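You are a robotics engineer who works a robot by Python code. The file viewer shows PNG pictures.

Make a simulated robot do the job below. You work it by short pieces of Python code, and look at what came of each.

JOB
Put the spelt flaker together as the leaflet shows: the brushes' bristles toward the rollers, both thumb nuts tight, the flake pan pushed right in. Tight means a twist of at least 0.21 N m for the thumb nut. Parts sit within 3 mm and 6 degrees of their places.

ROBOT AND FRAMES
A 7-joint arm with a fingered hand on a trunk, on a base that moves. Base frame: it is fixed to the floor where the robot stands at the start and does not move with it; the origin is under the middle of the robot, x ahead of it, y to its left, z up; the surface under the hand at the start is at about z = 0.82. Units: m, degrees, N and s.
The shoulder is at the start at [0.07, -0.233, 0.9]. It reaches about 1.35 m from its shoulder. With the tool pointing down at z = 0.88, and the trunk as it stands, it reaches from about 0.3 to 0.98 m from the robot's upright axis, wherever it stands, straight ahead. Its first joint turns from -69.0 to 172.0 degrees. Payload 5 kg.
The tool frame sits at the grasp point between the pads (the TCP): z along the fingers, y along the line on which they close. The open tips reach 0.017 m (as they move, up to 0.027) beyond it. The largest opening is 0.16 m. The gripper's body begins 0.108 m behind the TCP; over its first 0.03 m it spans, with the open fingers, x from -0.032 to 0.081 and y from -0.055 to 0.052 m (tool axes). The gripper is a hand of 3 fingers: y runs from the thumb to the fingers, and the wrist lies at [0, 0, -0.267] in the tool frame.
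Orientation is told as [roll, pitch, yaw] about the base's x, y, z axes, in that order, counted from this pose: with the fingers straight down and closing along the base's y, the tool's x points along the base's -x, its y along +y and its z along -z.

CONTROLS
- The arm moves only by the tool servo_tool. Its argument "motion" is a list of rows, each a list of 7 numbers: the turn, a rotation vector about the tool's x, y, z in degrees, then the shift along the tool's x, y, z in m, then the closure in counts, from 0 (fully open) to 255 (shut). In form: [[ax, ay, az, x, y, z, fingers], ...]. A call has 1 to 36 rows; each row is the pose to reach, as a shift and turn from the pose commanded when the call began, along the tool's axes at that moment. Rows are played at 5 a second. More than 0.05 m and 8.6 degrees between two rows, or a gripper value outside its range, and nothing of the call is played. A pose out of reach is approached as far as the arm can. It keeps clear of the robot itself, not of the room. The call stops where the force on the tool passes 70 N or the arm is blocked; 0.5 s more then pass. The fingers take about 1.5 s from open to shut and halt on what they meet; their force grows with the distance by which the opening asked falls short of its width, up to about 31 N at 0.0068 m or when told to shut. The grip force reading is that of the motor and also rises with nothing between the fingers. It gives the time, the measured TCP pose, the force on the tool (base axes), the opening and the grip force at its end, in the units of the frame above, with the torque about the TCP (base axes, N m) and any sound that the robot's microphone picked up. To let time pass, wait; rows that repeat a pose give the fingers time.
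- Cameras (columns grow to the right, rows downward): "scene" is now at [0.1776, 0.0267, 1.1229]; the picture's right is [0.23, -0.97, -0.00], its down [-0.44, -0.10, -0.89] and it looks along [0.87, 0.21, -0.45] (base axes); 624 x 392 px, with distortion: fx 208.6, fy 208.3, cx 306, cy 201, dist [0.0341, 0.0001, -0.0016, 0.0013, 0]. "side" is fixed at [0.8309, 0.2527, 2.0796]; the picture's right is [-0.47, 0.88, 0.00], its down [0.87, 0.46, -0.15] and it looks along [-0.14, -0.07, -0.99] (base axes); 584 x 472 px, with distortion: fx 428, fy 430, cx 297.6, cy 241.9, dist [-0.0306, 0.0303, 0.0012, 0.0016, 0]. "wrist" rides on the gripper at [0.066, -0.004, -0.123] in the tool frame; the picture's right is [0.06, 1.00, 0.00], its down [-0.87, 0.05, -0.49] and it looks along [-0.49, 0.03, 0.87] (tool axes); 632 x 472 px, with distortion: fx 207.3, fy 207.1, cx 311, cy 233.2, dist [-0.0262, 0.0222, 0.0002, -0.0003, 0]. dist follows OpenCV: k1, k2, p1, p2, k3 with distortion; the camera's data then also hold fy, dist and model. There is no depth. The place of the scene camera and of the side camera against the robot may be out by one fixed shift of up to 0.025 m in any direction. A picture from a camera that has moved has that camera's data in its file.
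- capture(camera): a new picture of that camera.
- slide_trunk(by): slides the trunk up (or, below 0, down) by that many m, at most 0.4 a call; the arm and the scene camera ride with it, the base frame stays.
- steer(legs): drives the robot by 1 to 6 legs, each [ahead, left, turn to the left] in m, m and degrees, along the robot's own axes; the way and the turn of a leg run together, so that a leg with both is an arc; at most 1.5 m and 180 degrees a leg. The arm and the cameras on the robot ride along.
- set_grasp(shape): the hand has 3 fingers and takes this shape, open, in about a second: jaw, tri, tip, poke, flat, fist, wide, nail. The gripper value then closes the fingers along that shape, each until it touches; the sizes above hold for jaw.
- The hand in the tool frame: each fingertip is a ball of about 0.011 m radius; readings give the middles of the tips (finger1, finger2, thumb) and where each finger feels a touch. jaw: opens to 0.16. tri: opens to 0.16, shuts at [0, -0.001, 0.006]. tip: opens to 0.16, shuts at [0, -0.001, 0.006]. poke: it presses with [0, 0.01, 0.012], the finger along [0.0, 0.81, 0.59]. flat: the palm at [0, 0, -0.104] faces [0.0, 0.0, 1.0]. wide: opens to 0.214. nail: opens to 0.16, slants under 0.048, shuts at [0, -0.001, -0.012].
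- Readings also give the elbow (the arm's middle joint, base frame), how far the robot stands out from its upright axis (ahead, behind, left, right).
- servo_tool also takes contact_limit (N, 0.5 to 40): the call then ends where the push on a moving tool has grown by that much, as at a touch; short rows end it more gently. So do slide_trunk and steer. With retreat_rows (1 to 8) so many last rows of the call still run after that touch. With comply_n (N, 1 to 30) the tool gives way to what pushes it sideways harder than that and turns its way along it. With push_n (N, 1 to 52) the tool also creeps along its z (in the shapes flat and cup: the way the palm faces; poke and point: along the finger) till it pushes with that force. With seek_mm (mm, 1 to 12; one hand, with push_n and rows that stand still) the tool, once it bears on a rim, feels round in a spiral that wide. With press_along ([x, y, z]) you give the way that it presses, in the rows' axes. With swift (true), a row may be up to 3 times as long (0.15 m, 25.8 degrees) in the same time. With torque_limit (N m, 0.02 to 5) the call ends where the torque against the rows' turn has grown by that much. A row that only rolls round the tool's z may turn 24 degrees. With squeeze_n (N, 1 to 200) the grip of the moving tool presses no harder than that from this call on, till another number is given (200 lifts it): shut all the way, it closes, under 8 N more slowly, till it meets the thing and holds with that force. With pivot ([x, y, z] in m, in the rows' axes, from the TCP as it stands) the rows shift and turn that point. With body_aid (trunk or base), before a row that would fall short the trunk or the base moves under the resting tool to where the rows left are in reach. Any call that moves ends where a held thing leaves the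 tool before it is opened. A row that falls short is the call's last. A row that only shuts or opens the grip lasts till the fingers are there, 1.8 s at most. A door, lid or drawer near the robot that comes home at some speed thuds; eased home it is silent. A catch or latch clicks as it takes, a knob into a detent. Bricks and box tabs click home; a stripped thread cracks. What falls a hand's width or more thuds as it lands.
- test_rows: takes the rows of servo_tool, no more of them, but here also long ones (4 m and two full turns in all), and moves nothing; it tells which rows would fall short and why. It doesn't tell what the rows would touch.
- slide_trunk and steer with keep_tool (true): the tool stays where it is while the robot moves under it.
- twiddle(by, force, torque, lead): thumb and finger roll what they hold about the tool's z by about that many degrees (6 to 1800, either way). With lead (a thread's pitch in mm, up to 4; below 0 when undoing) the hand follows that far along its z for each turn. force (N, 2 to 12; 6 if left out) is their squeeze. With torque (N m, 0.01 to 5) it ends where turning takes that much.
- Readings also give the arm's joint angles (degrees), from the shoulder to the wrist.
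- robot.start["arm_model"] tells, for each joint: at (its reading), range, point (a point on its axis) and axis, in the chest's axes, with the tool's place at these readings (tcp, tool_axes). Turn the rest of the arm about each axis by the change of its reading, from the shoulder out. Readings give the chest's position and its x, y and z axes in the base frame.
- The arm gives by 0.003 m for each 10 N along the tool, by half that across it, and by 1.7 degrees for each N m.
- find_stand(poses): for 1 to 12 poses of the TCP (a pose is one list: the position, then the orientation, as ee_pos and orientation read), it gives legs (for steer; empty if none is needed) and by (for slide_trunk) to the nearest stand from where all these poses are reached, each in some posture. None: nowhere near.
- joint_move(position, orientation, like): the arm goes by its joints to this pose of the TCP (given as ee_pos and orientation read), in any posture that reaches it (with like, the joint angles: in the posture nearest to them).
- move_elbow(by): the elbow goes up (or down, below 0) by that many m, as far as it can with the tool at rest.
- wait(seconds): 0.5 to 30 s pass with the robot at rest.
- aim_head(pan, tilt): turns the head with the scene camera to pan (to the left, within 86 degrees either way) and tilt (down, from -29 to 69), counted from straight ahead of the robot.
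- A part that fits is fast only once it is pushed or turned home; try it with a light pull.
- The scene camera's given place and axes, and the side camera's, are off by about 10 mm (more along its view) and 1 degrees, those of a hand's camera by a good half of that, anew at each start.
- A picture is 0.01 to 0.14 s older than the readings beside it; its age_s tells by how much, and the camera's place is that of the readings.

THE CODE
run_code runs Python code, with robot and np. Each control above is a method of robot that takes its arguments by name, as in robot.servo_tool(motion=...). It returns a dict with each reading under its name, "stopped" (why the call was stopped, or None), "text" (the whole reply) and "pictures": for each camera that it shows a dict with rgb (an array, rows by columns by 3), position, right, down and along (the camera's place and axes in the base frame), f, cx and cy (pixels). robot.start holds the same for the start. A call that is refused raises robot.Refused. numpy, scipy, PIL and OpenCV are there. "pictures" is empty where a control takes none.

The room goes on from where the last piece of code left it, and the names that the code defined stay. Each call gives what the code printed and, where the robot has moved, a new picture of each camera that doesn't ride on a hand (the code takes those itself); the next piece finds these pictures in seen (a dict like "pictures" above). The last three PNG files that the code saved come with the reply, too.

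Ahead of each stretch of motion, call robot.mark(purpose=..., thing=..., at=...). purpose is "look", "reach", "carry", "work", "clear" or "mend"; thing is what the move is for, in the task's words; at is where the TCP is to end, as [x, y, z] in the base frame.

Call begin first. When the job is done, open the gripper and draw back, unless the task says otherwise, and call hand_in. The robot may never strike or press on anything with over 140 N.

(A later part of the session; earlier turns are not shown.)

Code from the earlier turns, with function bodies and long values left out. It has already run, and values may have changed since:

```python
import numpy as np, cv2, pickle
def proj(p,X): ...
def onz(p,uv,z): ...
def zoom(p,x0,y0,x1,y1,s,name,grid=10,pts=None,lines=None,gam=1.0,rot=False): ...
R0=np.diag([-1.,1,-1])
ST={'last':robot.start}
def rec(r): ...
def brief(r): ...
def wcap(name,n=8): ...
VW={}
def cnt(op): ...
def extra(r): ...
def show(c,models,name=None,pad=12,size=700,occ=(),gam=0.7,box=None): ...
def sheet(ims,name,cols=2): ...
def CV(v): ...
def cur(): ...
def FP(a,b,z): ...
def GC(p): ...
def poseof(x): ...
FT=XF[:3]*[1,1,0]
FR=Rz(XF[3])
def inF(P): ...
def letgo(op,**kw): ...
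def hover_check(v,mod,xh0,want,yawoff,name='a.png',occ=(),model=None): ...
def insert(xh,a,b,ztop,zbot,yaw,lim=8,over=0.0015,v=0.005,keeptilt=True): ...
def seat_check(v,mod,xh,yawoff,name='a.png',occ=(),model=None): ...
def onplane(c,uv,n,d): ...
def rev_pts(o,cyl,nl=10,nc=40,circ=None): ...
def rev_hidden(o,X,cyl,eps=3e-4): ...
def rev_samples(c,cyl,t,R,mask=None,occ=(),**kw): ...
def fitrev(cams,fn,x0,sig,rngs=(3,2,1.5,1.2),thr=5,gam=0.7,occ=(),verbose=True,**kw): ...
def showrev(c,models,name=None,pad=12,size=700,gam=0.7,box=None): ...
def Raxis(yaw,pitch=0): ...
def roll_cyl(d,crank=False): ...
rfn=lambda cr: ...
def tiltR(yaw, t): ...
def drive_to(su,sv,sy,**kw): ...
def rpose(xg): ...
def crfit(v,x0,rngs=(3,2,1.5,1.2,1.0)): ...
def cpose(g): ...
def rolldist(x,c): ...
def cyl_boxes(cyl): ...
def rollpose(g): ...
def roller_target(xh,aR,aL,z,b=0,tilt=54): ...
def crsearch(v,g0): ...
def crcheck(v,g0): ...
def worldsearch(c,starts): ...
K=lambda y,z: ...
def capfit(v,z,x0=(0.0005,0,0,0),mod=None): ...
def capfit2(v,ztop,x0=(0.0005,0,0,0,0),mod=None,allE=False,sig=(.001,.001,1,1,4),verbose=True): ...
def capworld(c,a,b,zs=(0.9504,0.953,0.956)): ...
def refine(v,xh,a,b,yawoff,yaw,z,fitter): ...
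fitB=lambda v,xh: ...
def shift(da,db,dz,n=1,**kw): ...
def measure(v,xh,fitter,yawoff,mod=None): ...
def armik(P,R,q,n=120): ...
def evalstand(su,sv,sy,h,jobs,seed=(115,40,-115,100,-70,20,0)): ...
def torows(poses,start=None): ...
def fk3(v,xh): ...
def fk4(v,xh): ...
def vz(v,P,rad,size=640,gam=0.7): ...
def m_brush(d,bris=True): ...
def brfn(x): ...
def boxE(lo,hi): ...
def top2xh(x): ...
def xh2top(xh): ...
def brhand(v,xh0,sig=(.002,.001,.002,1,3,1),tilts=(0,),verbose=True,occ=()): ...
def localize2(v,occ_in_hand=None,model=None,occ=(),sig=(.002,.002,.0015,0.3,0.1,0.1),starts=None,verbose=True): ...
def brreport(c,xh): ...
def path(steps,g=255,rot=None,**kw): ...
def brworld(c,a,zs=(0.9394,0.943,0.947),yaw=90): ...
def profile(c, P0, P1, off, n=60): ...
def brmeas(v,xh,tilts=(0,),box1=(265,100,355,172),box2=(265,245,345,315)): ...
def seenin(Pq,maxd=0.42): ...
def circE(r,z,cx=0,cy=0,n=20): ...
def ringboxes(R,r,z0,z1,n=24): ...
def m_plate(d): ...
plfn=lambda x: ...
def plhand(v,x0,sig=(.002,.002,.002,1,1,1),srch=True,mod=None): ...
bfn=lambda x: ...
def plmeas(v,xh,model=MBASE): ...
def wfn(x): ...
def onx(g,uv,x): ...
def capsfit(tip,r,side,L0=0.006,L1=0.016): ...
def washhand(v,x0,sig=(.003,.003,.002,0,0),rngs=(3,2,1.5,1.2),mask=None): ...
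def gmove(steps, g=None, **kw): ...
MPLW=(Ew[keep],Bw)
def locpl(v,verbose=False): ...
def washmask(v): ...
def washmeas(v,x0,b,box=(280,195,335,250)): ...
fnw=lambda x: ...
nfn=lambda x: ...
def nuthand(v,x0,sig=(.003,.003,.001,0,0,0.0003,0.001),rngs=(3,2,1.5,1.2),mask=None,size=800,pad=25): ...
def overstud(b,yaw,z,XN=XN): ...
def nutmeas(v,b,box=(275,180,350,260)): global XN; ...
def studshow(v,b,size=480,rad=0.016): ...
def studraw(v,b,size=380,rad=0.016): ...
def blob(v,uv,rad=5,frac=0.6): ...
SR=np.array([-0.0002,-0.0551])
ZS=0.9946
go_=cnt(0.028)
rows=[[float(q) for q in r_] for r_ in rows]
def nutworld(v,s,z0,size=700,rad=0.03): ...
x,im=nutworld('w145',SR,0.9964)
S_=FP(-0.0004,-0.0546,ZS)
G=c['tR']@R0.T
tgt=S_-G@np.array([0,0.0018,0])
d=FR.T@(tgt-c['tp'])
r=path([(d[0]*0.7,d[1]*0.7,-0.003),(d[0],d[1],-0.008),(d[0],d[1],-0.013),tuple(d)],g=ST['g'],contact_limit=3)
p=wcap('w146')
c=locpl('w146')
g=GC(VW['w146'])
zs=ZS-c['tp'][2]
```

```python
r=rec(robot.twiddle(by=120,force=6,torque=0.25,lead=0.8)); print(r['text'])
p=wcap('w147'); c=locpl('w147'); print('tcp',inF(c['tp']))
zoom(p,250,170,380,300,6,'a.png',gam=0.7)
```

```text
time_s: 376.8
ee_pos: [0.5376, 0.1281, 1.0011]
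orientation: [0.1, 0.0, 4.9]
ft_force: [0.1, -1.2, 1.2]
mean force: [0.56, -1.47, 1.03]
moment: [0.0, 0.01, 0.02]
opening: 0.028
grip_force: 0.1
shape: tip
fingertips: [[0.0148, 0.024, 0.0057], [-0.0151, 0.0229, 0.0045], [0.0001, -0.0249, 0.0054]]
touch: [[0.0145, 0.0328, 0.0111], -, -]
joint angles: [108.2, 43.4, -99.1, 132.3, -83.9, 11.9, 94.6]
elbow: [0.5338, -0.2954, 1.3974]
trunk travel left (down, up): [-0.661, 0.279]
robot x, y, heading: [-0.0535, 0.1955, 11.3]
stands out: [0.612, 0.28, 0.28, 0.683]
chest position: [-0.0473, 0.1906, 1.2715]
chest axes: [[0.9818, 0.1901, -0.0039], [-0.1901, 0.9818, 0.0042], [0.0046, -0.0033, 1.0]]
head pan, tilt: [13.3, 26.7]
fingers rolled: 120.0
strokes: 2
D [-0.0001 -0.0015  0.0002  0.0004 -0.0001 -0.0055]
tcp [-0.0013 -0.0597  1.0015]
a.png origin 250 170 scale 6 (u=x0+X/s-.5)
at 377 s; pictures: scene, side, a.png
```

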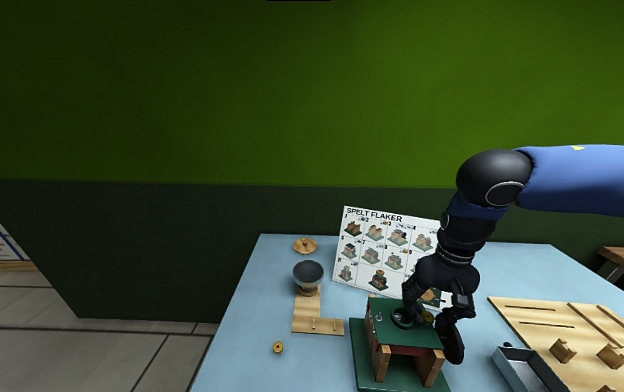

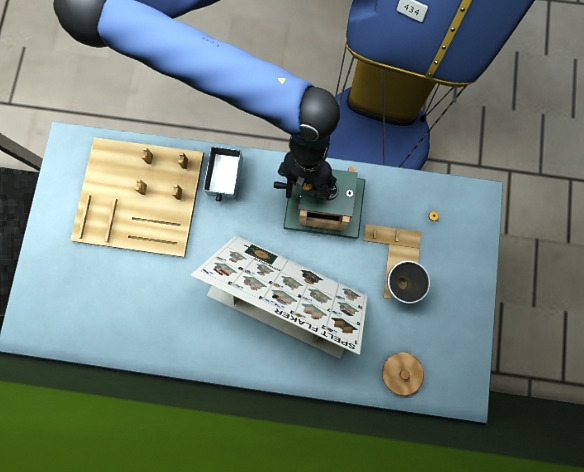

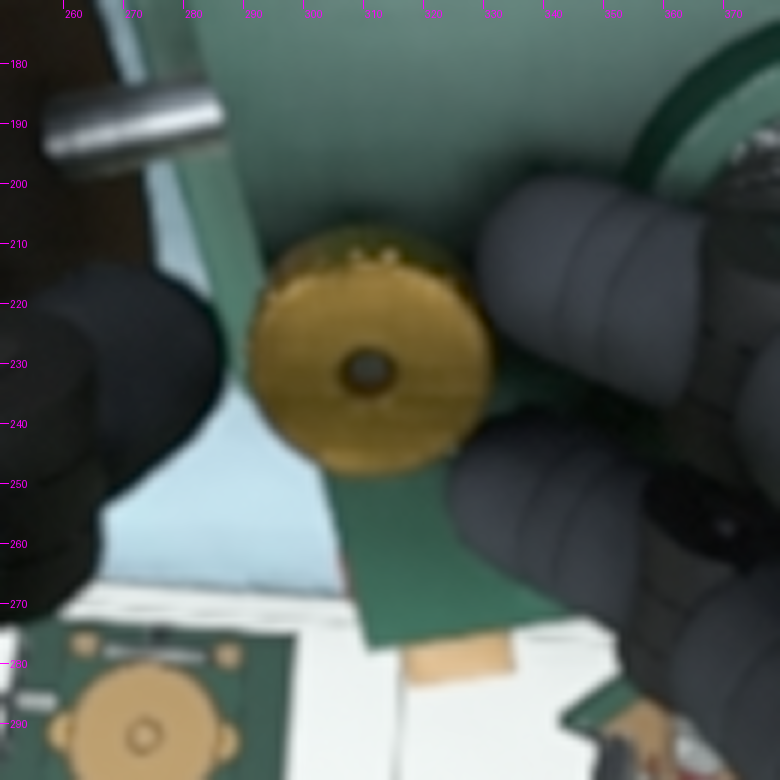

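```python
PIV=[0,0.0026,0.0]
def ramp(a,step=22,ease=(8,15)):
    s=np.sign(a); a=abs(a); e=list(ease)
    while e and 2*sum(e)>a: e.pop()
    mid=a-2*sum(e); n=int(np.ceil(mid/step-1e-9)); d=e+([mid/n]*n if n else [])+e[::-1]
    return list(s*np.cumsum(d))
def turn(a,dz=0.0,sq=8,tl=0.12,pre=2,step=22,ease=(8,15),dxy=(0,0),piv=None):
    rows=[[0,0,0,dxy[0],dxy[1],-dz,255]]*pre+[[0,0,q,dxy[0],dxy[1],-dz,255] for q in ramp(a,step,ease)]
    r=rec(robot.servo_tool(motion=[[float(q) for q in w_] for w_ in rows],pivot=piv or PIV,squeeze_n=sq,torque_limit=tl)); ST['g']=255; brief(r); print('  ',[l for l in r['text'].split('\n') if l.startswith(('touch','sound','finger','joint a'))]); return r
def back(a,lift=0.003,drop=0.0,op=0.028,piv=None,dxy=(0,0)):
    g=cnt(op); rows=[[0,0,0,0,0,-lift*0.5,g],[0,0,-5,0,0,-lift,g]]+[[0,0,-5-q,0,0,-lift,g] for q in ramp(a-9,23,(14,))]+[[0,0,-a,dxy[0],dxy[1],drop,g]]
    r=rec(robot.servo_tool(motion=[[float(q) for q in w_] for w_ in rows],pivot=piv or PIV)); ST['g']=g; brief(r); print('  ',[l for l in r['text'].split('\n') if l.startswith(('touch','sound','finger','joint a'))]); return r
def nutdepth(v,z0=-0.007):
    g=GC(VW[v]); g['mask']=washmask(v)
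    fn=lambda x:([[-0.0092,0,x[3]]],np.array(x[:3]),np.eye(3))
    x=fitrev([g],fn,[0,0.0026,z0,0.014],(.003,.003,.003,0.00002),rngs=(3,2,1.5,1.2),nc=48,nl=3,verbose=False)
    uvn=proj(g,x[:3])[0]; b_=blob(v,uvn,3,0.4); b_=blob(v,b_,4,0.4)
    print(v,'nut',np.round(x,4),'uv',np.round(uvn,2),'stud uv',np.round(b_,2),'stud above nut top mm %.2f'%((b_[1]-uvn[1])/0.657))
    return x,showrev(g,[fn(x)],size=600,pad=25,gam=0.7)
for v in ['w146','w147']: x,im=nutdepth(v,-0.004)
r=turn(68,dz=0.0033)
if r['stopped'] is None: r=back(208,drop=0.0)
p=wcap('w148'); x,im=nutdepth('w148'); c=locpl('w148'); print('tcp',inF(c['tp'])); sheet([im,zoom(p,230,150,400,320,4,None,gam=0.7)],'a.png',2)
```

```text
w146 nut [-0.0003  0.0025 -0.0033  0.014 ] uv [310.97 232.22] stud uv [310.2  230.76] stud above nut top mm -2.23
w147 nut [-0.0004  0.0022 -0.0039  0.014 ] uv [310.56 231.59] stud uv [311.11 229.9 ] stud above nut top mm -2.57
t 378.7 pos [0.5355, 0.129, 1.0037] ori [-0.1, -0.1, -63.2] F [1.6, -2.0, -0.1] M [0.01, -0.05, 0.04] open 0.0164 grip 8.6 stop: None
   ['fingertips: [[0.0152, 0.0176, 0.0076], [-0.0149, 0.0172, 0.0061], [-0.0002, -0.0221, 0.0047]]', 'touch: [[0.0093, 0.0121, 0.0072], [-0.0099, 0.0102, 0.0056], [0.0004, -0.0129, 0.0052]]', 'joint angles: [121.8, 40.0, -116.4, 133.0, -70.4, 13.9, 163.9]']
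t 381.8 pos [0.539, 0.133, 1.0045] ori [0.0, -0.3, 145.1] F [-0.2, 0.3, 0.1] M [-0.02, 0.0, -0.02] open 0.0267 grip 0.0 stop: None
   ['fingertips: [[0.0149, 0.0242, 0.0054], [-0.0149, 0.0239, 0.0069], [-0.0001, -0.026, 0.0054]]', 'joint angles: [126.0, 37.9, -122.1, 132.3, -65.4, 15.0, -44.4]']
w148 nut [ 0.0017  0.0048 -0.0074  0.014 ] uv [314.15 232.03] stud uv [313.52 231.17] stud above nut top mm -1.32
D [-0.0005  0.0001 -0.0015  0.0001 -0.      0.0031]
tcp [ 0.0035 -0.0545  1.0028]
None origin 230 150 scale 4 (u=x0+X/s-.5)
at 382 s; pictures: scene, side, a.png
```

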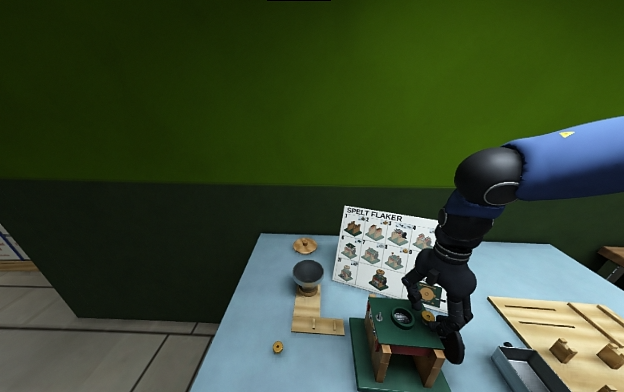

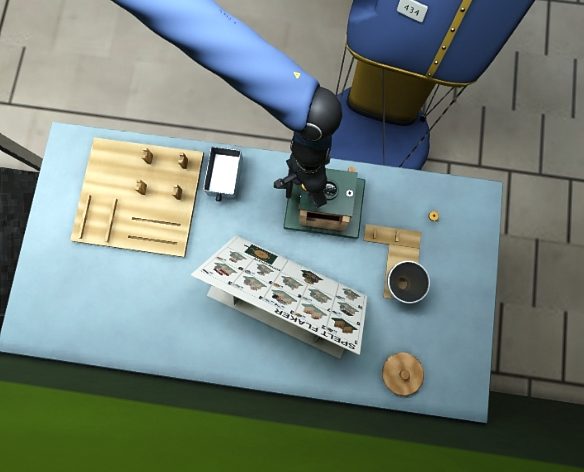

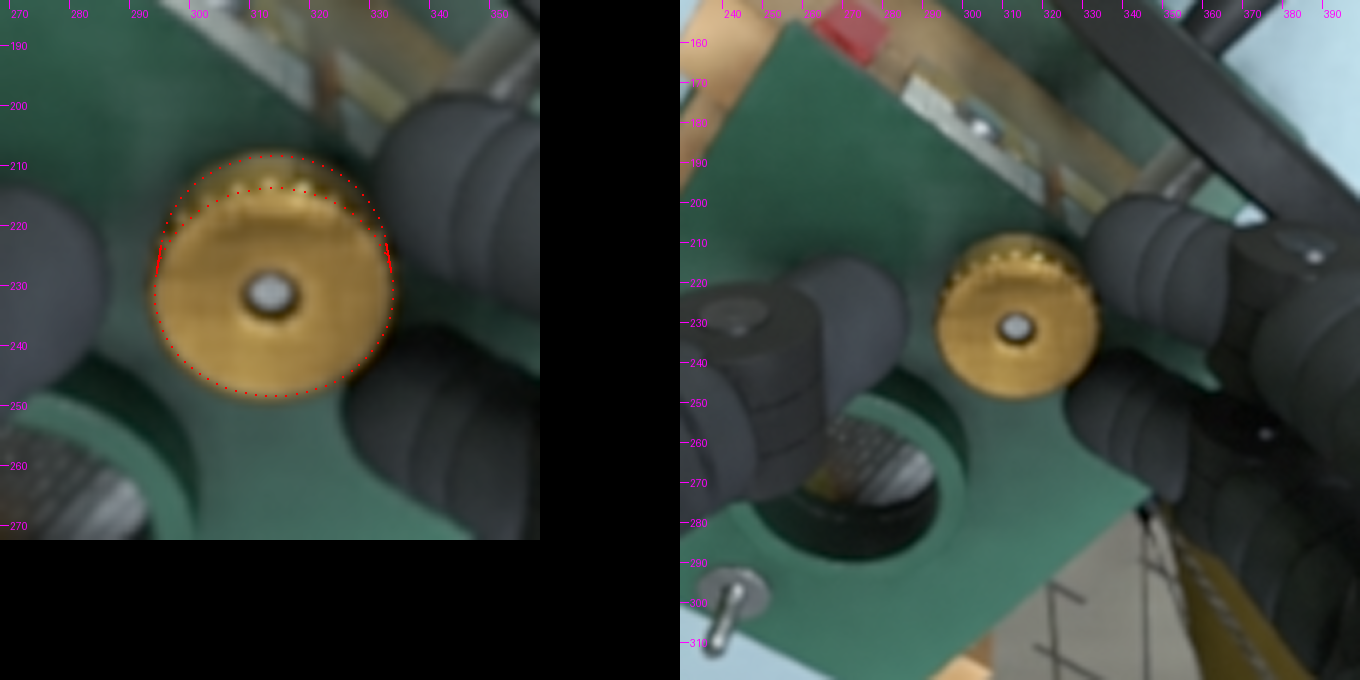

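```python
def turn(a,dz=0.0,sq=8,tl=0.12,pre=2,step=22,ease=(8,15),d0=(0,0),d1=None,piv=None,feed=0.0):
    _,Rc=cur(); d1=d0 if d1 is None else d1
    def sh(f): 
        w=np.array([*((1-f)*np.array(d0)+f*np.array(d1)),dz-feed*f]); return list(Rc.T@w)
    rows=[[0,0,0,*sh(0),255]]*pre+[[0,0,q,*sh(q/a),255] for q in ramp(a,step,ease)]
    r=rec(robot.servo_tool(motion=[[float(q) for q in w_] for w_ in rows],pivot=piv or PIV,squeeze_n=sq,torque_limit=tl)); ST['g']=255; brief(r); print('  ',[l for l in r['text'].split('\n') if l.startswith(('touch','sound','finger','joint a'))]); return r
def back(a,lift=0.003,dz=0.0,op=0.028,piv=None,d=(0,0)):
    _,Rc=cur(); g=cnt(op); sh=lambda f,z:list(Rc.T@np.array([d[0]*f,d[1]*f,z]))
    rows=[[0,0,0,*sh(0,lift*0.5),g],[0,0,-5,*sh(0,lift),g]]+[[0,0,-5-q,*sh(q/a,lift),g] for q in ramp(a-9,23,(14,))]+[[0,0,-a,*sh(1,dz),g]]
    r=rec(robot.servo_tool(motion=[[float(q) for q in w_] for w_ in rows],pivot=piv or PIV)); ST['g']=g; brief(r); print('  ',[l for l in r['text'].split('\n') if l.startswith(('touch','sound','finger','joint a'))]); return r
try:
    r=turn(205,d0=(-0.0022,-0.0008),d1=(0.0005,-0.001))
    p=wcap('w149'); x,im1=nutdepth('w149')
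    if r['stopped'] is None: r=back(205,d=(-0.0027,0.0002))
    p=wcap('w150'); x,im=nutdepth('w150',-0.008); c=locpl('w150'); print('tcp',inF(c['tp'])); sheet([im1,im,zoom(p,230,150,400,320,4,None,gam=0.7)],'a.png',3)
except robot.Refused as e: print('refused',e)
```

```text
t 385.0 pos [0.5328, 0.1292, 1.0038] ori [0.0, -0.1, -60.6] F [-5.2, -1.4, 1.5] M [-0.03, 0.06, 0.05] open 0.0173 grip 8.3 stop: None
   ['fingertips: [[0.0149, 0.0189, 0.006], [-0.0146, 0.019, 0.0062], [0.0, -0.0212, 0.0048]]', 'touch: [[0.0081, 0.0126, 0.0067], [-0.0099, 0.0105, 0.0055], [-0.0011, -0.0118, 0.0069]]', 'joint angles: [122.0, 40.0, -116.6, 132.9, -70.3, 14.1, 161.2]']
w149 nut [ 0.0007  0.002  -0.0064  0.014 ] uv [310.19 231.2 ] stud uv [310.36 230.04] stud above nut top mm -1.77
t 387.9 pos [0.5371, 0.1307, 1.0042] ori [0.0, -0.3, 144.8] F [1.3, -1.0, 0.5] M [-0.02, 0.03, 0.01] open 0.0281 grip 0.1 stop: None
   ['fingertips: [[0.0152, 0.0237, 0.0068], [-0.0154, 0.0239, 0.0057], [-0.0002, -0.0264, 0.0052]]', 'joint angles: [126.1, 38.2, -122.1, 132.7, -65.3, 14.9, -44.0]']
w150 nut [ 0.0008  0.0023 -0.0082  0.014 ] uv [310.72 230.2 ] stud uv [310.32 229.96] stud above nut top mm -0.36
D [ 0.0009  0.0005 -0.0015 -0.      0.      0.002 ]
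tcp [ 0.0011 -0.0554  1.0031]
None origin 230 150 scale 4 (u=x0+X/s-.5)
at 388 s; pictures: scene, side
```

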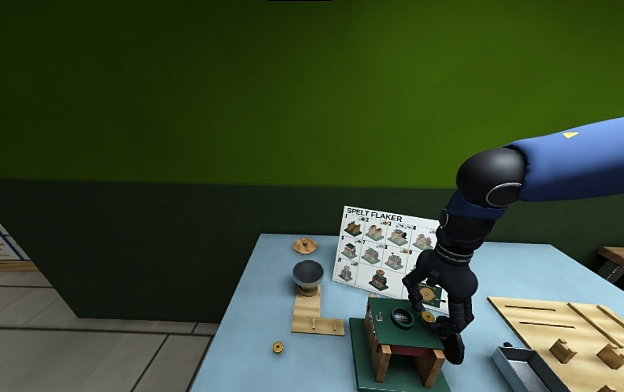

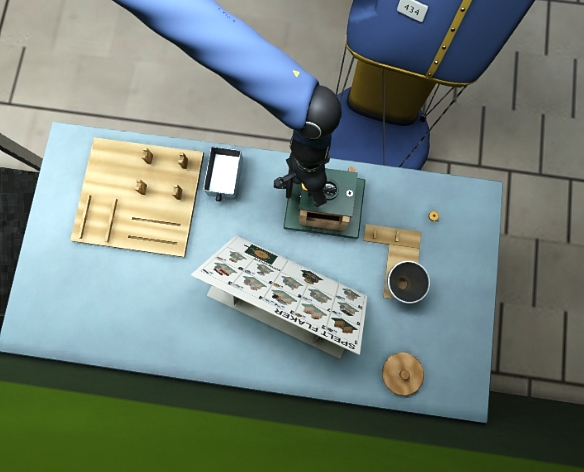

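```python
NW=[150]
def wn():
    NW[0]+=1; v='w%d'%NW[0]; wcap(v); return v
def stroke(x,a=205,ztcp=None,tl=0.12):
    # x: nut top centre in the hand frame (G) from the last picture
    _,Rc=cur(); G=Rc@R0.T; off=np.array([x[0],x[1]-0.0024,0]); d=(G@off)[:2]*0.6
    piv=[float(-(x[0]-0.6*off[0])*0.7),float(x[1]-0.6*off[1]),0.0]
    r=turn(a,d0=d,piv=piv,tl=tl,dz=ztcp or 0.0)
    if r['stopped'] is not None: return r,None,None
    r2=back(a,piv=piv); v=wn(); x,im=nutdepth(v,x[2]-0.0005); c=locpl(v); print('tcp',inF(c['tp']),'nut top z %.4f'%(c['tp'][2]+x[2])); return r,x,im
ims=[]
for k in range(3):
    r,x_,im=stroke(x)
    if x_ is None: break
    x=x_; ims.append(im)
    if np.linalg.norm(r['ft_force'])>6: break
if ims: sheet(ims,'a.png',3)
```

```text
t 391.4 pos [0.5337, 0.1283, 1.0055] ori [0.3, -0.1, -60.3] F [2.2, -2.5, 1.3] M [-0.03, -0.03, 0.0] open 0.0164 grip 8.0 stop: None
   ['fingertips: [[0.0152, 0.0196, 0.0067], [-0.0148, 0.019, 0.0062], [0.0001, -0.0195, 0.006]]', 'touch: [[0.0098, 0.0116, 0.0082], [-0.0087, 0.0134, 0.008], [0.0015, -0.0115, 0.0079]]', 'joint angles: [122.0, 40.1, -116.6, 133.3, -70.2, 13.6, 161.3]']
t 394.4 pos [0.5357, 0.1318, 1.0056] ori [-0.4, 0.0, 145.1] F [1.0, -0.1, 0.0] M [-0.02, 0.0, 0.01] open 0.0268 grip 0.1 stop: None
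   ['fingertips: [[0.0142, 0.0251, 0.0059], [-0.0147, 0.0244, 0.0065], [-0.0005, -0.0261, 0.0047]]', 'joint angles: [126.2, 38.1, -122.0, 133.0, -65.3, 14.5, -43.8]']
w151 nut [-0.0013  0.0028 -0.009   0.014 ] uv [311.62 227.07] stud uv [311.02 226.96] stud above nut top mm -0.16
D [ 0.0002  0.0007 -0.0014  0.0002  0.0001  0.0011]
tcp [ 0.0003 -0.0537  1.004 ] nut top z 0.9950
t 397.9 pos [0.5328, 0.1272, 1.0053] ori [0.3, -0.3, -60.3] F [2.1, -2.3, 1.8] M [0.01, -0.08, 0.0] open 0.0169 grip 7.8 stop: None
   ['fingertips: [[0.015, 0.0182, 0.0061], [-0.0155, 0.0169, 0.0063], [-0.0002, -0.0188, 0.0053]]', 'touch: [[0.0102, 0.0124, 0.0094], [-0.009, 0.0119, 0.0087], [0.0016, -0.0105, 0.0092]]', 'joint angles: [122.2, 40.2, -116.4, 133.4, -70.5, 13.9, 161.2]']
t 400.8 pos [0.5364, 0.1313, 1.0045] ori [-0.4, 0.0, 144.8] F [-0.4, -0.3, 0.5] M [0.01, 0.02, 0.02] open 0.0273 grip 0.0 stop: None
   ['fingertips: [[0.0156, 0.0244, 0.005], [-0.0154, 0.0236, 0.0055], [0.0007, -0.0256, 0.0052]]', 'joint angles: [126.2, 38.2, -122.1, 132.9, -65.3, 14.6, -43.8]']
w152 nut [ 0.0008  0.0023 -0.0109  0.014 ] uv [310.64 228.31] stud uv [310.48 228.74] stud above nut top mm 0.65
D [ 0.0005  0.0005 -0.0003  0.0001  0.0001  0.0014]
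tcp [ 0.0007 -0.0552  1.0042] nut top z 0.9933
t 404.6 pos [0.5323, 0.1293, 1.0053] ori [0.3, -0.2, -60.5] F [1.9, -2.3, 4.8] M [-0.02, 0.0, 0.02] open 0.0186 grip 4.7 stop: None
   ['fingertips: [[0.0158, 0.0175, 0.0055], [-0.0155, 0.0184, 0.0062], [-0.0005, -0.0187, 0.0035]]', 'touch: [[0.0074, 0.0132, 0.0091], [-0.0109, 0.0117, 0.0088], [-0.0012, -0.0107, 0.0091]]', 'joint angles: [122.1, 40.0, -116.3, 133.4, -70.4, 13.8, 161.6]']
t 407.6 pos [0.5371, 0.1328, 1.0034] ori [-0.2, 0.0, 144.9] F [-0.5, 0.2, -0.4] M [-0.04, -0.01, 0.0] open 0.0292 grip 0.0 stop: None
   ['fingertips: [[0.0154, 0.0252, 0.0057], [-0.0151, 0.0238, 0.0057], [-0.0003, -0.0263, 0.0046]]', 'joint angles: [126.0, 38.2, -122.1, 132.9, -65.3, 14.4, -43.8]']
w153 nut [ 0.0005  0.0024 -0.0092  0.014 ] uv [310.79 229.03] stud uv [310.39 229.73] stud above nut top mm 1.07
D [ 0.0002 -0.0002 -0.0008  0.0001  0.      0.0017]
tcp [ 0.0008 -0.0548  1.0021] nut top z 0.9929
at 408 s; pictures: scene, side, a.png
```

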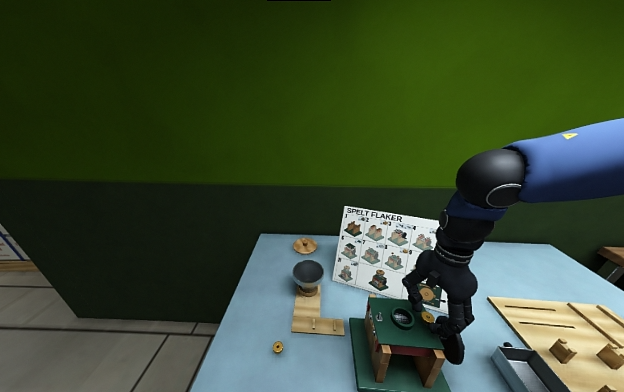

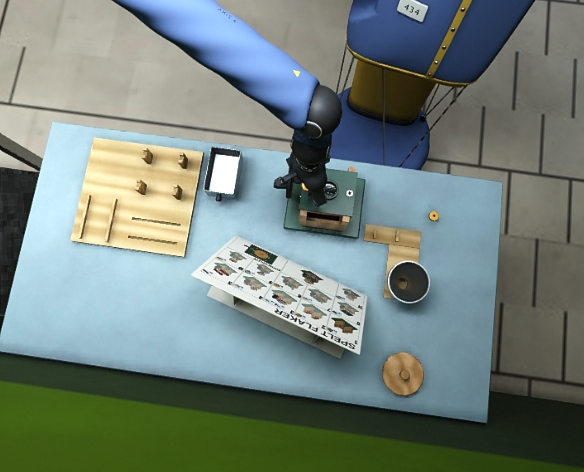

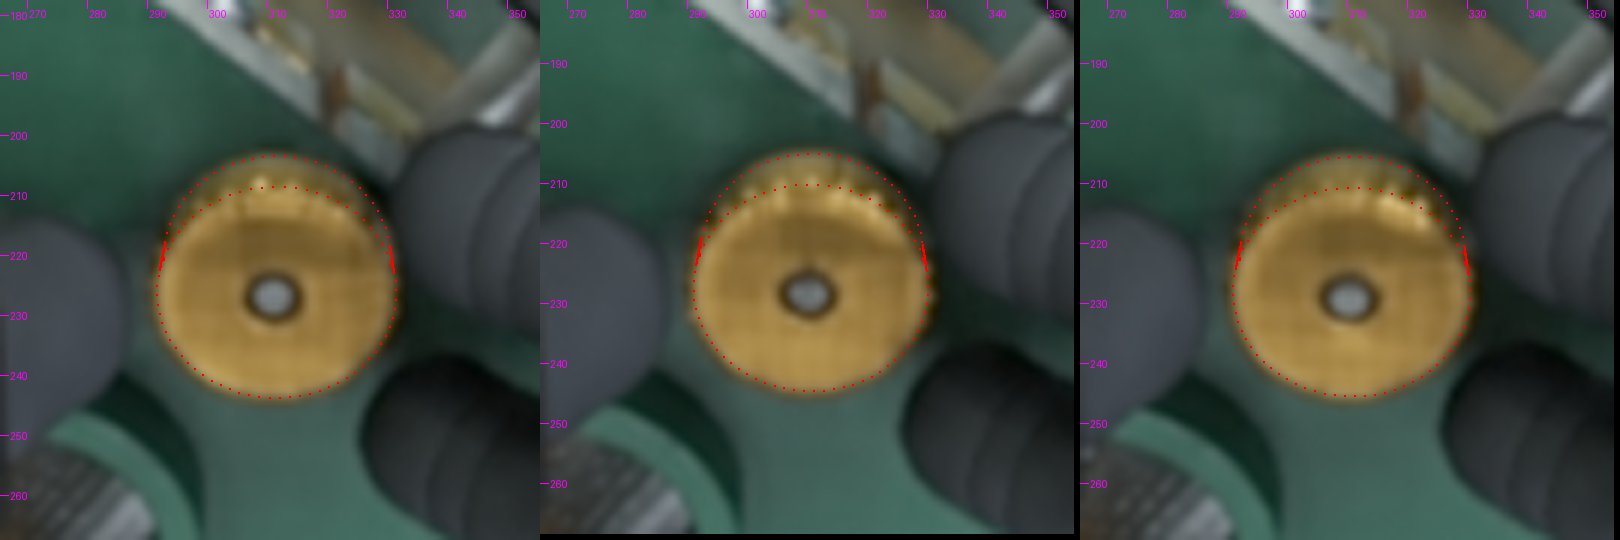

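```python
ims=[]; zt=c['tp'][2] if False else CV('w%d'%NW[0])['tp'][2]
for k in range(3):
    r,x_,im=stroke(x,ztcp=float(np.clip(1.0022-zt,-0.001,0.0005)))
    if x_ is None: break
    x=x_; ims.append(im); zt=CV('w%d'%NW[0])['tp'][2]
    if np.linalg.norm(r['ft_force'])>7: break
if x_ is None:
    print(r['text']); v=wn(); x,im=nutdepth(v,x[2]); ims+= [im,zoom(VW[v],230,150,400,320,3,None,gam=0.7)]
sheet(ims,'a.png',3)
```

```text
t 411.8 pos [0.533, 0.1284, 1.0059] ori [0.3, -0.2, -60.6] F [1.6, -0.3, 2.7] M [-0.01, -0.01, 0.01] open 0.0154 grip 4.8 stop: None
   ['fingertips: [[0.0144, 0.0172, 0.0061], [-0.0154, 0.0184, 0.006], [0.0001, -0.0189, 0.0045]]', 'touch: [[0.0098, 0.0112, 0.0108], [-0.0098, 0.0118, 0.0102], [0.0002, -0.0108, 0.0108]]', 'joint angles: [122.3, 40.1, -116.2, 133.4, -70.6, 14.1, 161.7]']
t 414.7 pos [0.5364, 0.1337, 1.0044] ori [-0.3, 0.0, 144.9] F [-0.1, -0.4, -0.1] M [-0.03, 0.0, -0.01] open 0.0277 grip 0.1 stop: None
   ['fingertips: [[0.0155, 0.0247, 0.0065], [-0.0154, 0.024, 0.0058], [-0.0006, -0.0244, 0.0039]]', 'joint angles: [126.0, 38.2, -121.8, 133.0, -65.5, 14.4, -43.7]']
w154 nut [ 0.0001  0.0029 -0.0111  0.014 ] uv [311.59 227.35] stud uv [311.35 228.65] stud above nut top mm 1.98
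D [ 0.0003 -0.0004 -0.0019  0.0001 -0.      0.0016]
tcp [ 0.001  -0.0541  1.0031] nut top z 0.9920
t 418.6 pos [0.533, 0.1282, 1.0054] ori [0.3, -0.2, -60.7] F [4.2, -2.2, 4.4] M [-0.03, -0.05, 0.04] open 0.0156 grip 5.1 stop: None
   ['fingertips: [[0.0155, 0.0188, 0.0057], [-0.015, 0.0183, 0.007], [-0.0001, -0.0179, 0.0051]]', 'touch: [[0.0103, 0.0132, 0.0101], [-0.0091, 0.0138, 0.0116], [0.0007, -0.0099, 0.0102]]', 'joint angles: [121.7, 40.2, -115.8, 133.4, -70.9, 13.7, 161.7]']
t 421.6 pos [0.5354, 0.1314, 1.004] ori [-0.3, -0.1, 144.8] F [0.4, 0.3, -0.5] M [-0.01, 0.01, 0.02] open 0.0276 grip 0.0 stop: None
   ['fingertips: [[0.0149, 0.0238, 0.0053], [-0.0152, 0.0242, 0.0073], [-0.0003, -0.0255, 0.0046]]', 'joint angles: [126.0, 38.2, -122.0, 132.9, -65.4, 14.5, -43.7]']
w155 nut [-0.0001  0.0023 -0.0115  0.014 ] uv [310.76 226.89] stud uv [310.77 227.93] stud above nut top mm 1.58
D [ 0.0008  0.0003 -0.0008 -0.0001 -0.      0.0032]
tcp [ 0.0005 -0.0545  1.0033] nut top z 0.9918
t 424.9 pos [0.5331, 0.1292, 1.0043] ori [0.4, -0.2, -60.6] F [2.4, -0.6, 5.0] M [0.01, -0.05, 0.06] open 0.0169 grip 5.1 stop: None
   ['fingertips: [[0.0155, 0.0166, 0.0064], [-0.0153, 0.0176, 0.0071], [-0.0002, -0.0195, 0.0042]]', 'touch: [[0.0092, 0.0125, 0.0098], [-0.0111, 0.0122, 0.0098], [-0.0007, -0.0107, 0.0107]]', 'joint angles: [121.7, 40.2, -116.0, 133.4, -70.6, 13.5, 161.5]']
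t 428.1 pos [0.5366, 0.1316, 1.0018] ori [-0.1, -0.2, 144.9] F [0.7, -0.2, -0.4] M [0.02, -0.01, 0.0] open 0.0273 grip 0.1 stop: None
   ['fingertips: [[0.0156, 0.0249, 0.0063], [-0.0152, 0.0246, 0.0075], [0.0001, -0.0262, 0.0058]]', 'joint angles: [125.9, 38.1, -122.0, 132.9, -65.4, 14.5, -43.9]']
w156 nut [ 0.0001  0.0022 -0.01    0.014 ] uv [310.55 228.12] stud uv [310.07 230.1 ] stud above nut top mm 3.02
D [-0.0001  0.0005 -0.0011 -0.0001 -0.      0.0031]
tcp [ 0.0005 -0.0546  1.0008] nut top z 0.9908
at 428 s; pictures: scene, side, a.png
```

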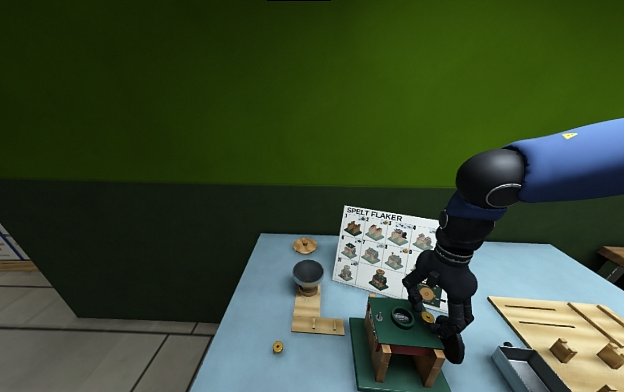

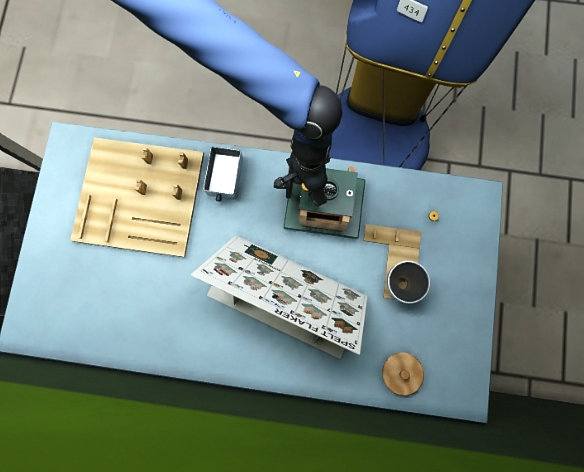

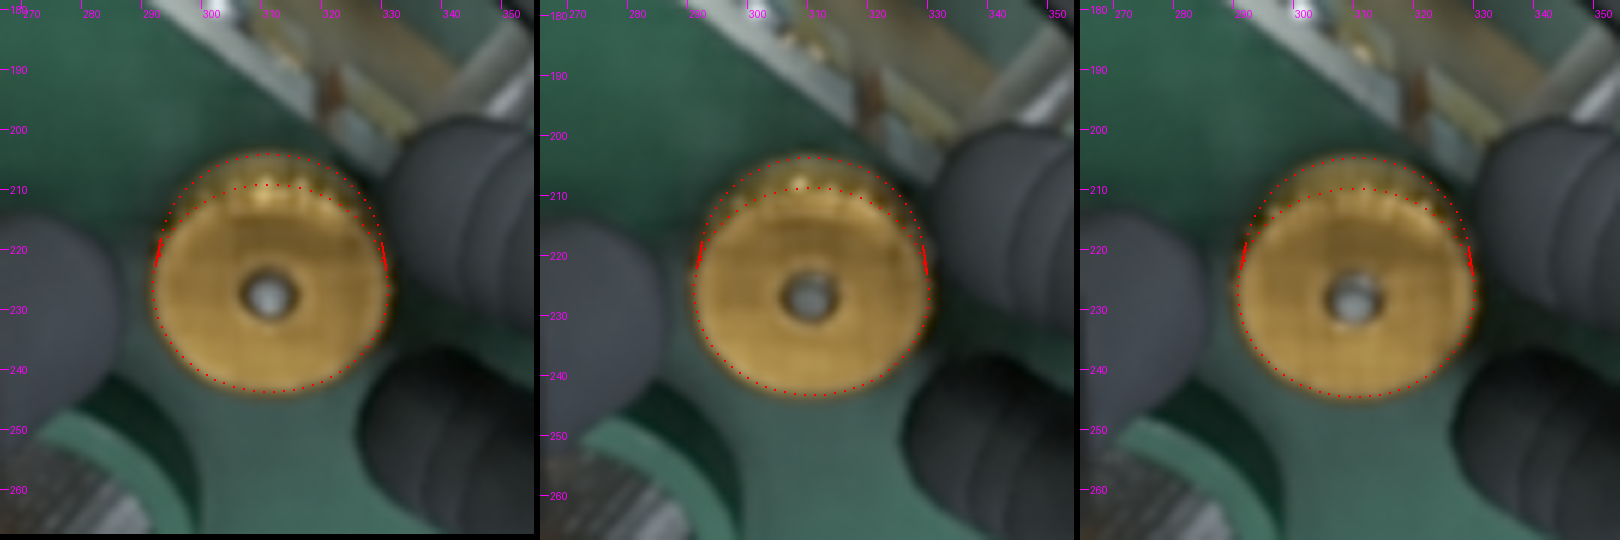

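```python
zt=CV('w%d'%NW[0])['tp'][2]; dz=0.9962-zt; print(dz)
r=gmove([(0,0,dz*0.6),(0,0,dz)],contact_limit=3)
rows=[[0,0,0,0,0,0,255]]*3+[[0,0,3.0*k,0,0,0,255] for k in range(1,20)]
r=rec(robot.servo_tool(motion=[[float(q) for q in w_] for w_ in rows],pivot=[0,0.0024,0],squeeze_n=22,torque_limit=0.27)); ST['g']=255; print(r['text'])
v=wn(); x,im=nutdepth(v,-0.005); c=locpl(v); print('tcp',inF(c['tp'])); sheet([im,zoom(VW[v],230,150,400,320,4,None,gam=0.7)],'a.png',2)
```

```text
-0.004607149665773136
t 429.0 pos [0.5355, 0.1322, 0.9974] ori [-0.1, -0.2, 144.8] F [-0.5, -0.6, -0.4] M [0.0, 0.0, 0.03] open 0.0273 grip 0.0 stop: None
    fingertips: [[0.0156, 0.0249, 0.0063], [-0.0152, 0.0246, 0.0075], [0.0001, -0.0262, 0.0058]]
    joint angles: [125.5, 38.1, -122.1, 132.9, -65.3, 14.0, -43.8]
    joints allow a turn about the tool's z of: [210.0, -130.0]
time_s: 434.5
ee_pos: [0.5369, 0.131, 0.9991]
orientation: [-0.2, -0.3, 87.8]
ft_force: [4.3, 3.6, 0.3]
moment: [0.03, 0.01, 0.02]
opening: 0.0153
grip_force: 21.7
shape: tip
fingertips: [[0.0156, 0.018, 0.0063], [-0.015, 0.0163, 0.0058], [-0.0001, -0.0197, 0.0035]]
touch: [[0.0108, 0.0119, 0.0055], [-0.009, 0.012, 0.0058], [0.0004, -0.0114, 0.005]]
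joint angles: [124.3, 38.9, -120.5, 132.9, -66.7, 13.5, 12.9]
elbow: [0.5048, -0.2715, 1.511]
joints allow a turn about the tool's z of: [160.0, -180.0]
trunk travel left (down, up): [-0.661, 0.279]
robot x, y, heading: [-0.0535, 0.1956, 11.3]
stands out: [0.643, 0.28, 0.28, 0.661]
chest position: [-0.0458, 0.1913, 1.2705]
chest axes: [[0.9817, 0.1902, -0.0048], [-0.1902, 0.9817, 0.0036], [0.0054, -0.0026, 1.0]]
head pan, tilt: [13.3, 26.7]
w157 nut [-0.0011  0.002  -0.0037  0.014 ] uv [310.36 230.84] stud uv [311.06 228.05] stud above nut top mm -4.24
D [ 0.0008  0.0007 -0.002   0.      0.     -0.0011]
tcp [ 0.0019 -0.0556  0.9961]
None origin 230 150 scale 4 (u=x0+X/s-.5)
at 435 s; pictures: scene, side, a.png
```

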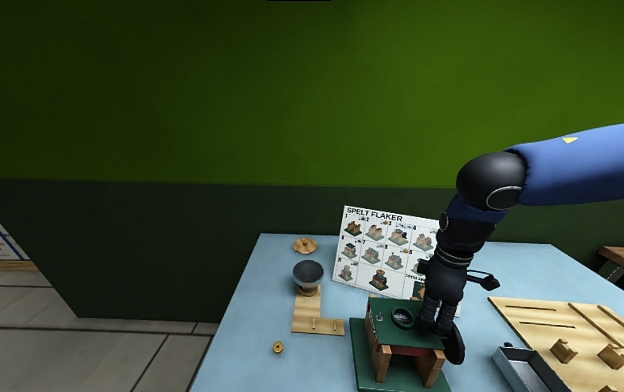

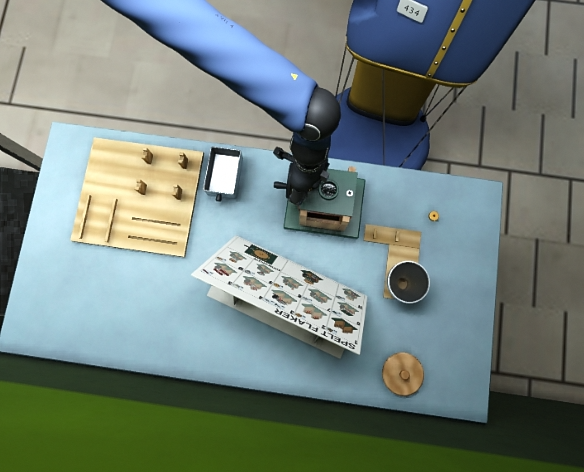

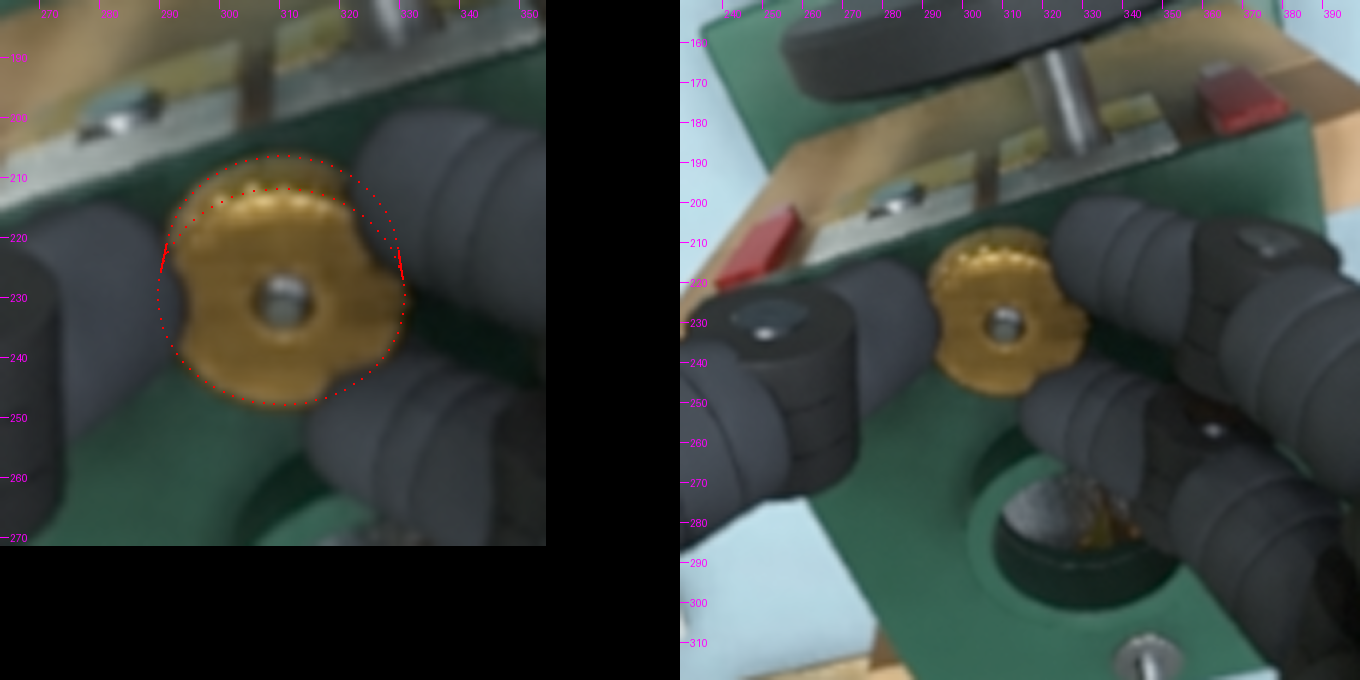

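```python
g=cnt(0.027)
r=gmove([(0,0,0.0),(0,0,0.004),(0,0,0.0052)],g=g)
r=turn(148,sq=9,tl=0.10,piv=[0.0005,0.0024,0],pre=2)
if r['stopped'] is None:
    r=back(205); v=wn(); x,im=nutdepth(v,-0.010); c=locpl(v); print('tcp',inF(c['tp']),'nut top z %.4f'%(c['tp'][2]+x[2]))
else:
    print(r['text']); v=wn(); x,im=nutdepth(v,-0.010)
sheet([im,zoom(VW[v],230,150,400,320,4,None,gam=0.7)],'a.png',2)
```

```text
t 436.5 pos [0.5375, 0.1311, 1.0024] ori [-0.2, -0.3, 88.0] F [-0.2, 1.1, -0.2] M [0.01, -0.01, 0.01] open 0.0258 grip 0.1 stop: None
    fingertips: [[0.0151, 0.0239, 0.0064], [-0.0155, 0.0249, 0.0059], [-0.0002, -0.0253, 0.005]]
    joint angles: [124.6, 38.9, -120.2, 132.8, -67.0, 14.2, 12.8]
    joints allow a turn about the tool's z of: [160.0, -180.0]
t 439.8 pos [0.533, 0.129, 1.0041] ori [0.3, -0.1, -60.2] F [2.2, -0.6, 4.3] M [-0.05, 0.02, 0.03] open 0.0169 grip 4.5 stop: None
   ['fingertips: [[0.0152, 0.017, 0.0063], [-0.0145, 0.017, 0.0046], [0.0005, -0.0189, 0.0039]]', 'touch: [[0.0102, 0.0117, 0.0096], [-0.0104, 0.0114, 0.0102], [0.0001, -0.0101, 0.0099]]', 'joint angles: [121.8, 40.2, -116.2, 133.3, -70.6, 13.7, 161.1]']
t 442.8 pos [0.536, 0.1317, 1.0015] ori [0.0, -0.3, 144.7] F [1.0, 0.1, -0.6] M [0.04, -0.02, 0.03] open 0.0285 grip 0.0 stop: None
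   ['fingertips: [[0.0147, 0.0239, 0.0061], [-0.0158, 0.0253, 0.0073], [0.0002, -0.0262, 0.005]]', 'joint angles: [125.7, 38.3, -121.9, 132.8, -65.6, 14.6, -43.9]']
w158 nut [ 0.0009  0.0013 -0.0112  0.014 ] uv [309.36 228.11] stud uv [308.97 230.37] stud above nut top mm 3.43
D [ 0.0011 -0.0003 -0.0007  0.      0.      0.0032]
tcp [ 0.0004 -0.0555  1.0016] nut top z 0.9904
None origin 230 150 scale 4 (u=x0+X/s-.5)
at 443 s; pictures: scene, side, a.png
```

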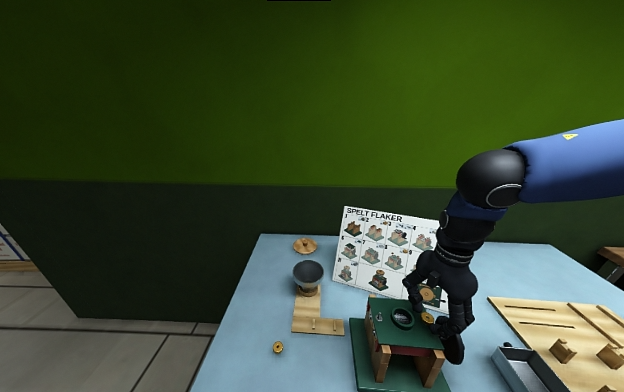

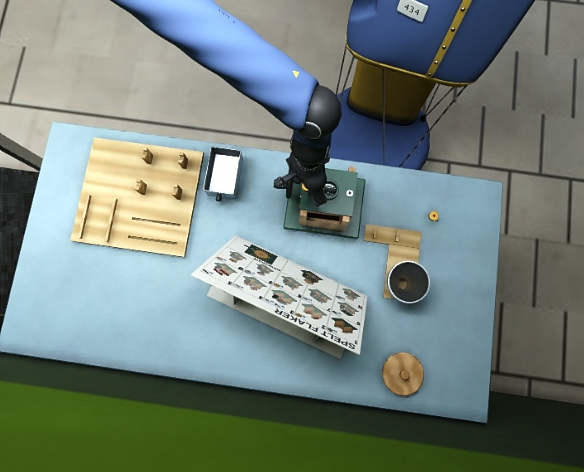

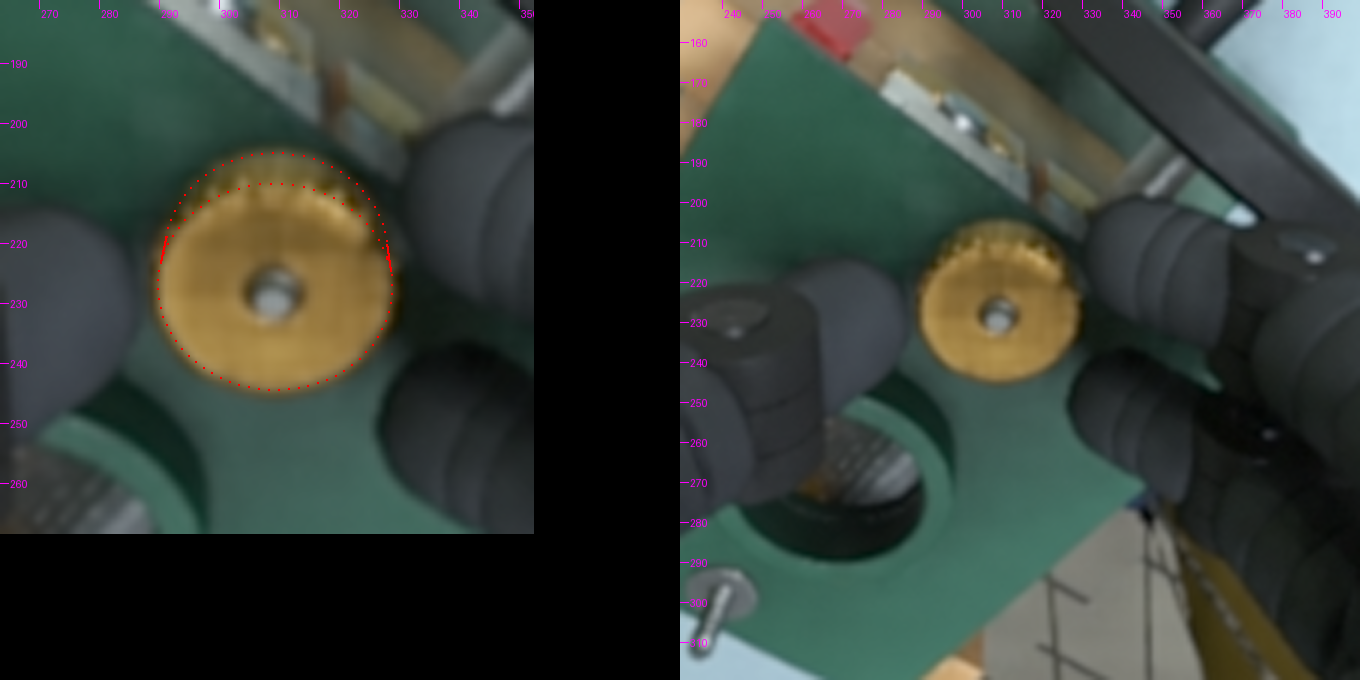

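```python
r,x_,im=stroke(x,ztcp=-0.0003,tl=0.10)
if x_ is None:
    print(r['text']); v=wn(); x,im=nutdepth(v,x[2])
else: x=x_; v='w%d'%NW[0]
sheet([im,zoom(VW[v],230,150,400,320,4,None,gam=0.7)],'a.png',2)
```

```text
t 446.5 pos [0.533, 0.1308, 1.0057] ori [0.4, -0.1, -60.5] F [1.6, -1.2, 5.5] M [-0.05, 0.0, 0.0] open 0.0153 grip 4.9 stop: None
   ['fingertips: [[0.0146, 0.0166, 0.0048], [-0.015, 0.0168, 0.0062], [-0.0004, -0.0167, 0.0045]]', 'touch: [-, [-0.0105, 0.0121, 0.0121], [-0.0008, -0.0121, 0.0121]]', 'joint angles: [121.9, 40.1, -116.0, 133.3, -70.6, 13.8, 161.5]']
t 449.8 pos [0.5348, 0.1332, 1.002] ori [-0.1, -0.2, 144.8] F [1.0, -0.8, -0.1] M [0.01, 0.0, -0.05] open 0.0293 grip 0.1 stop: None
   ['fingertips: [[0.0151, 0.024, 0.0058], [-0.0156, 0.0245, 0.0057], [-0.0001, -0.0258, 0.0054]]', 'joint angles: [125.7, 38.2, -121.8, 132.8, -65.4, 14.7, -43.7]']
w159 nut [-0.001   0.0025 -0.0107  0.014 ] uv [311.14 226.21] stud uv [311.72 226.2 ] stud above nut top mm -0.01
D [ 0.001   0.0004 -0.0006  0.0002  0.      0.0016]
tcp [ 0.0003 -0.0536  1.0016] nut top z 0.9909
None origin 230 150 scale 4 (u=x0+X/s-.5)
at 450 s; pictures: scene, side, a.png
```

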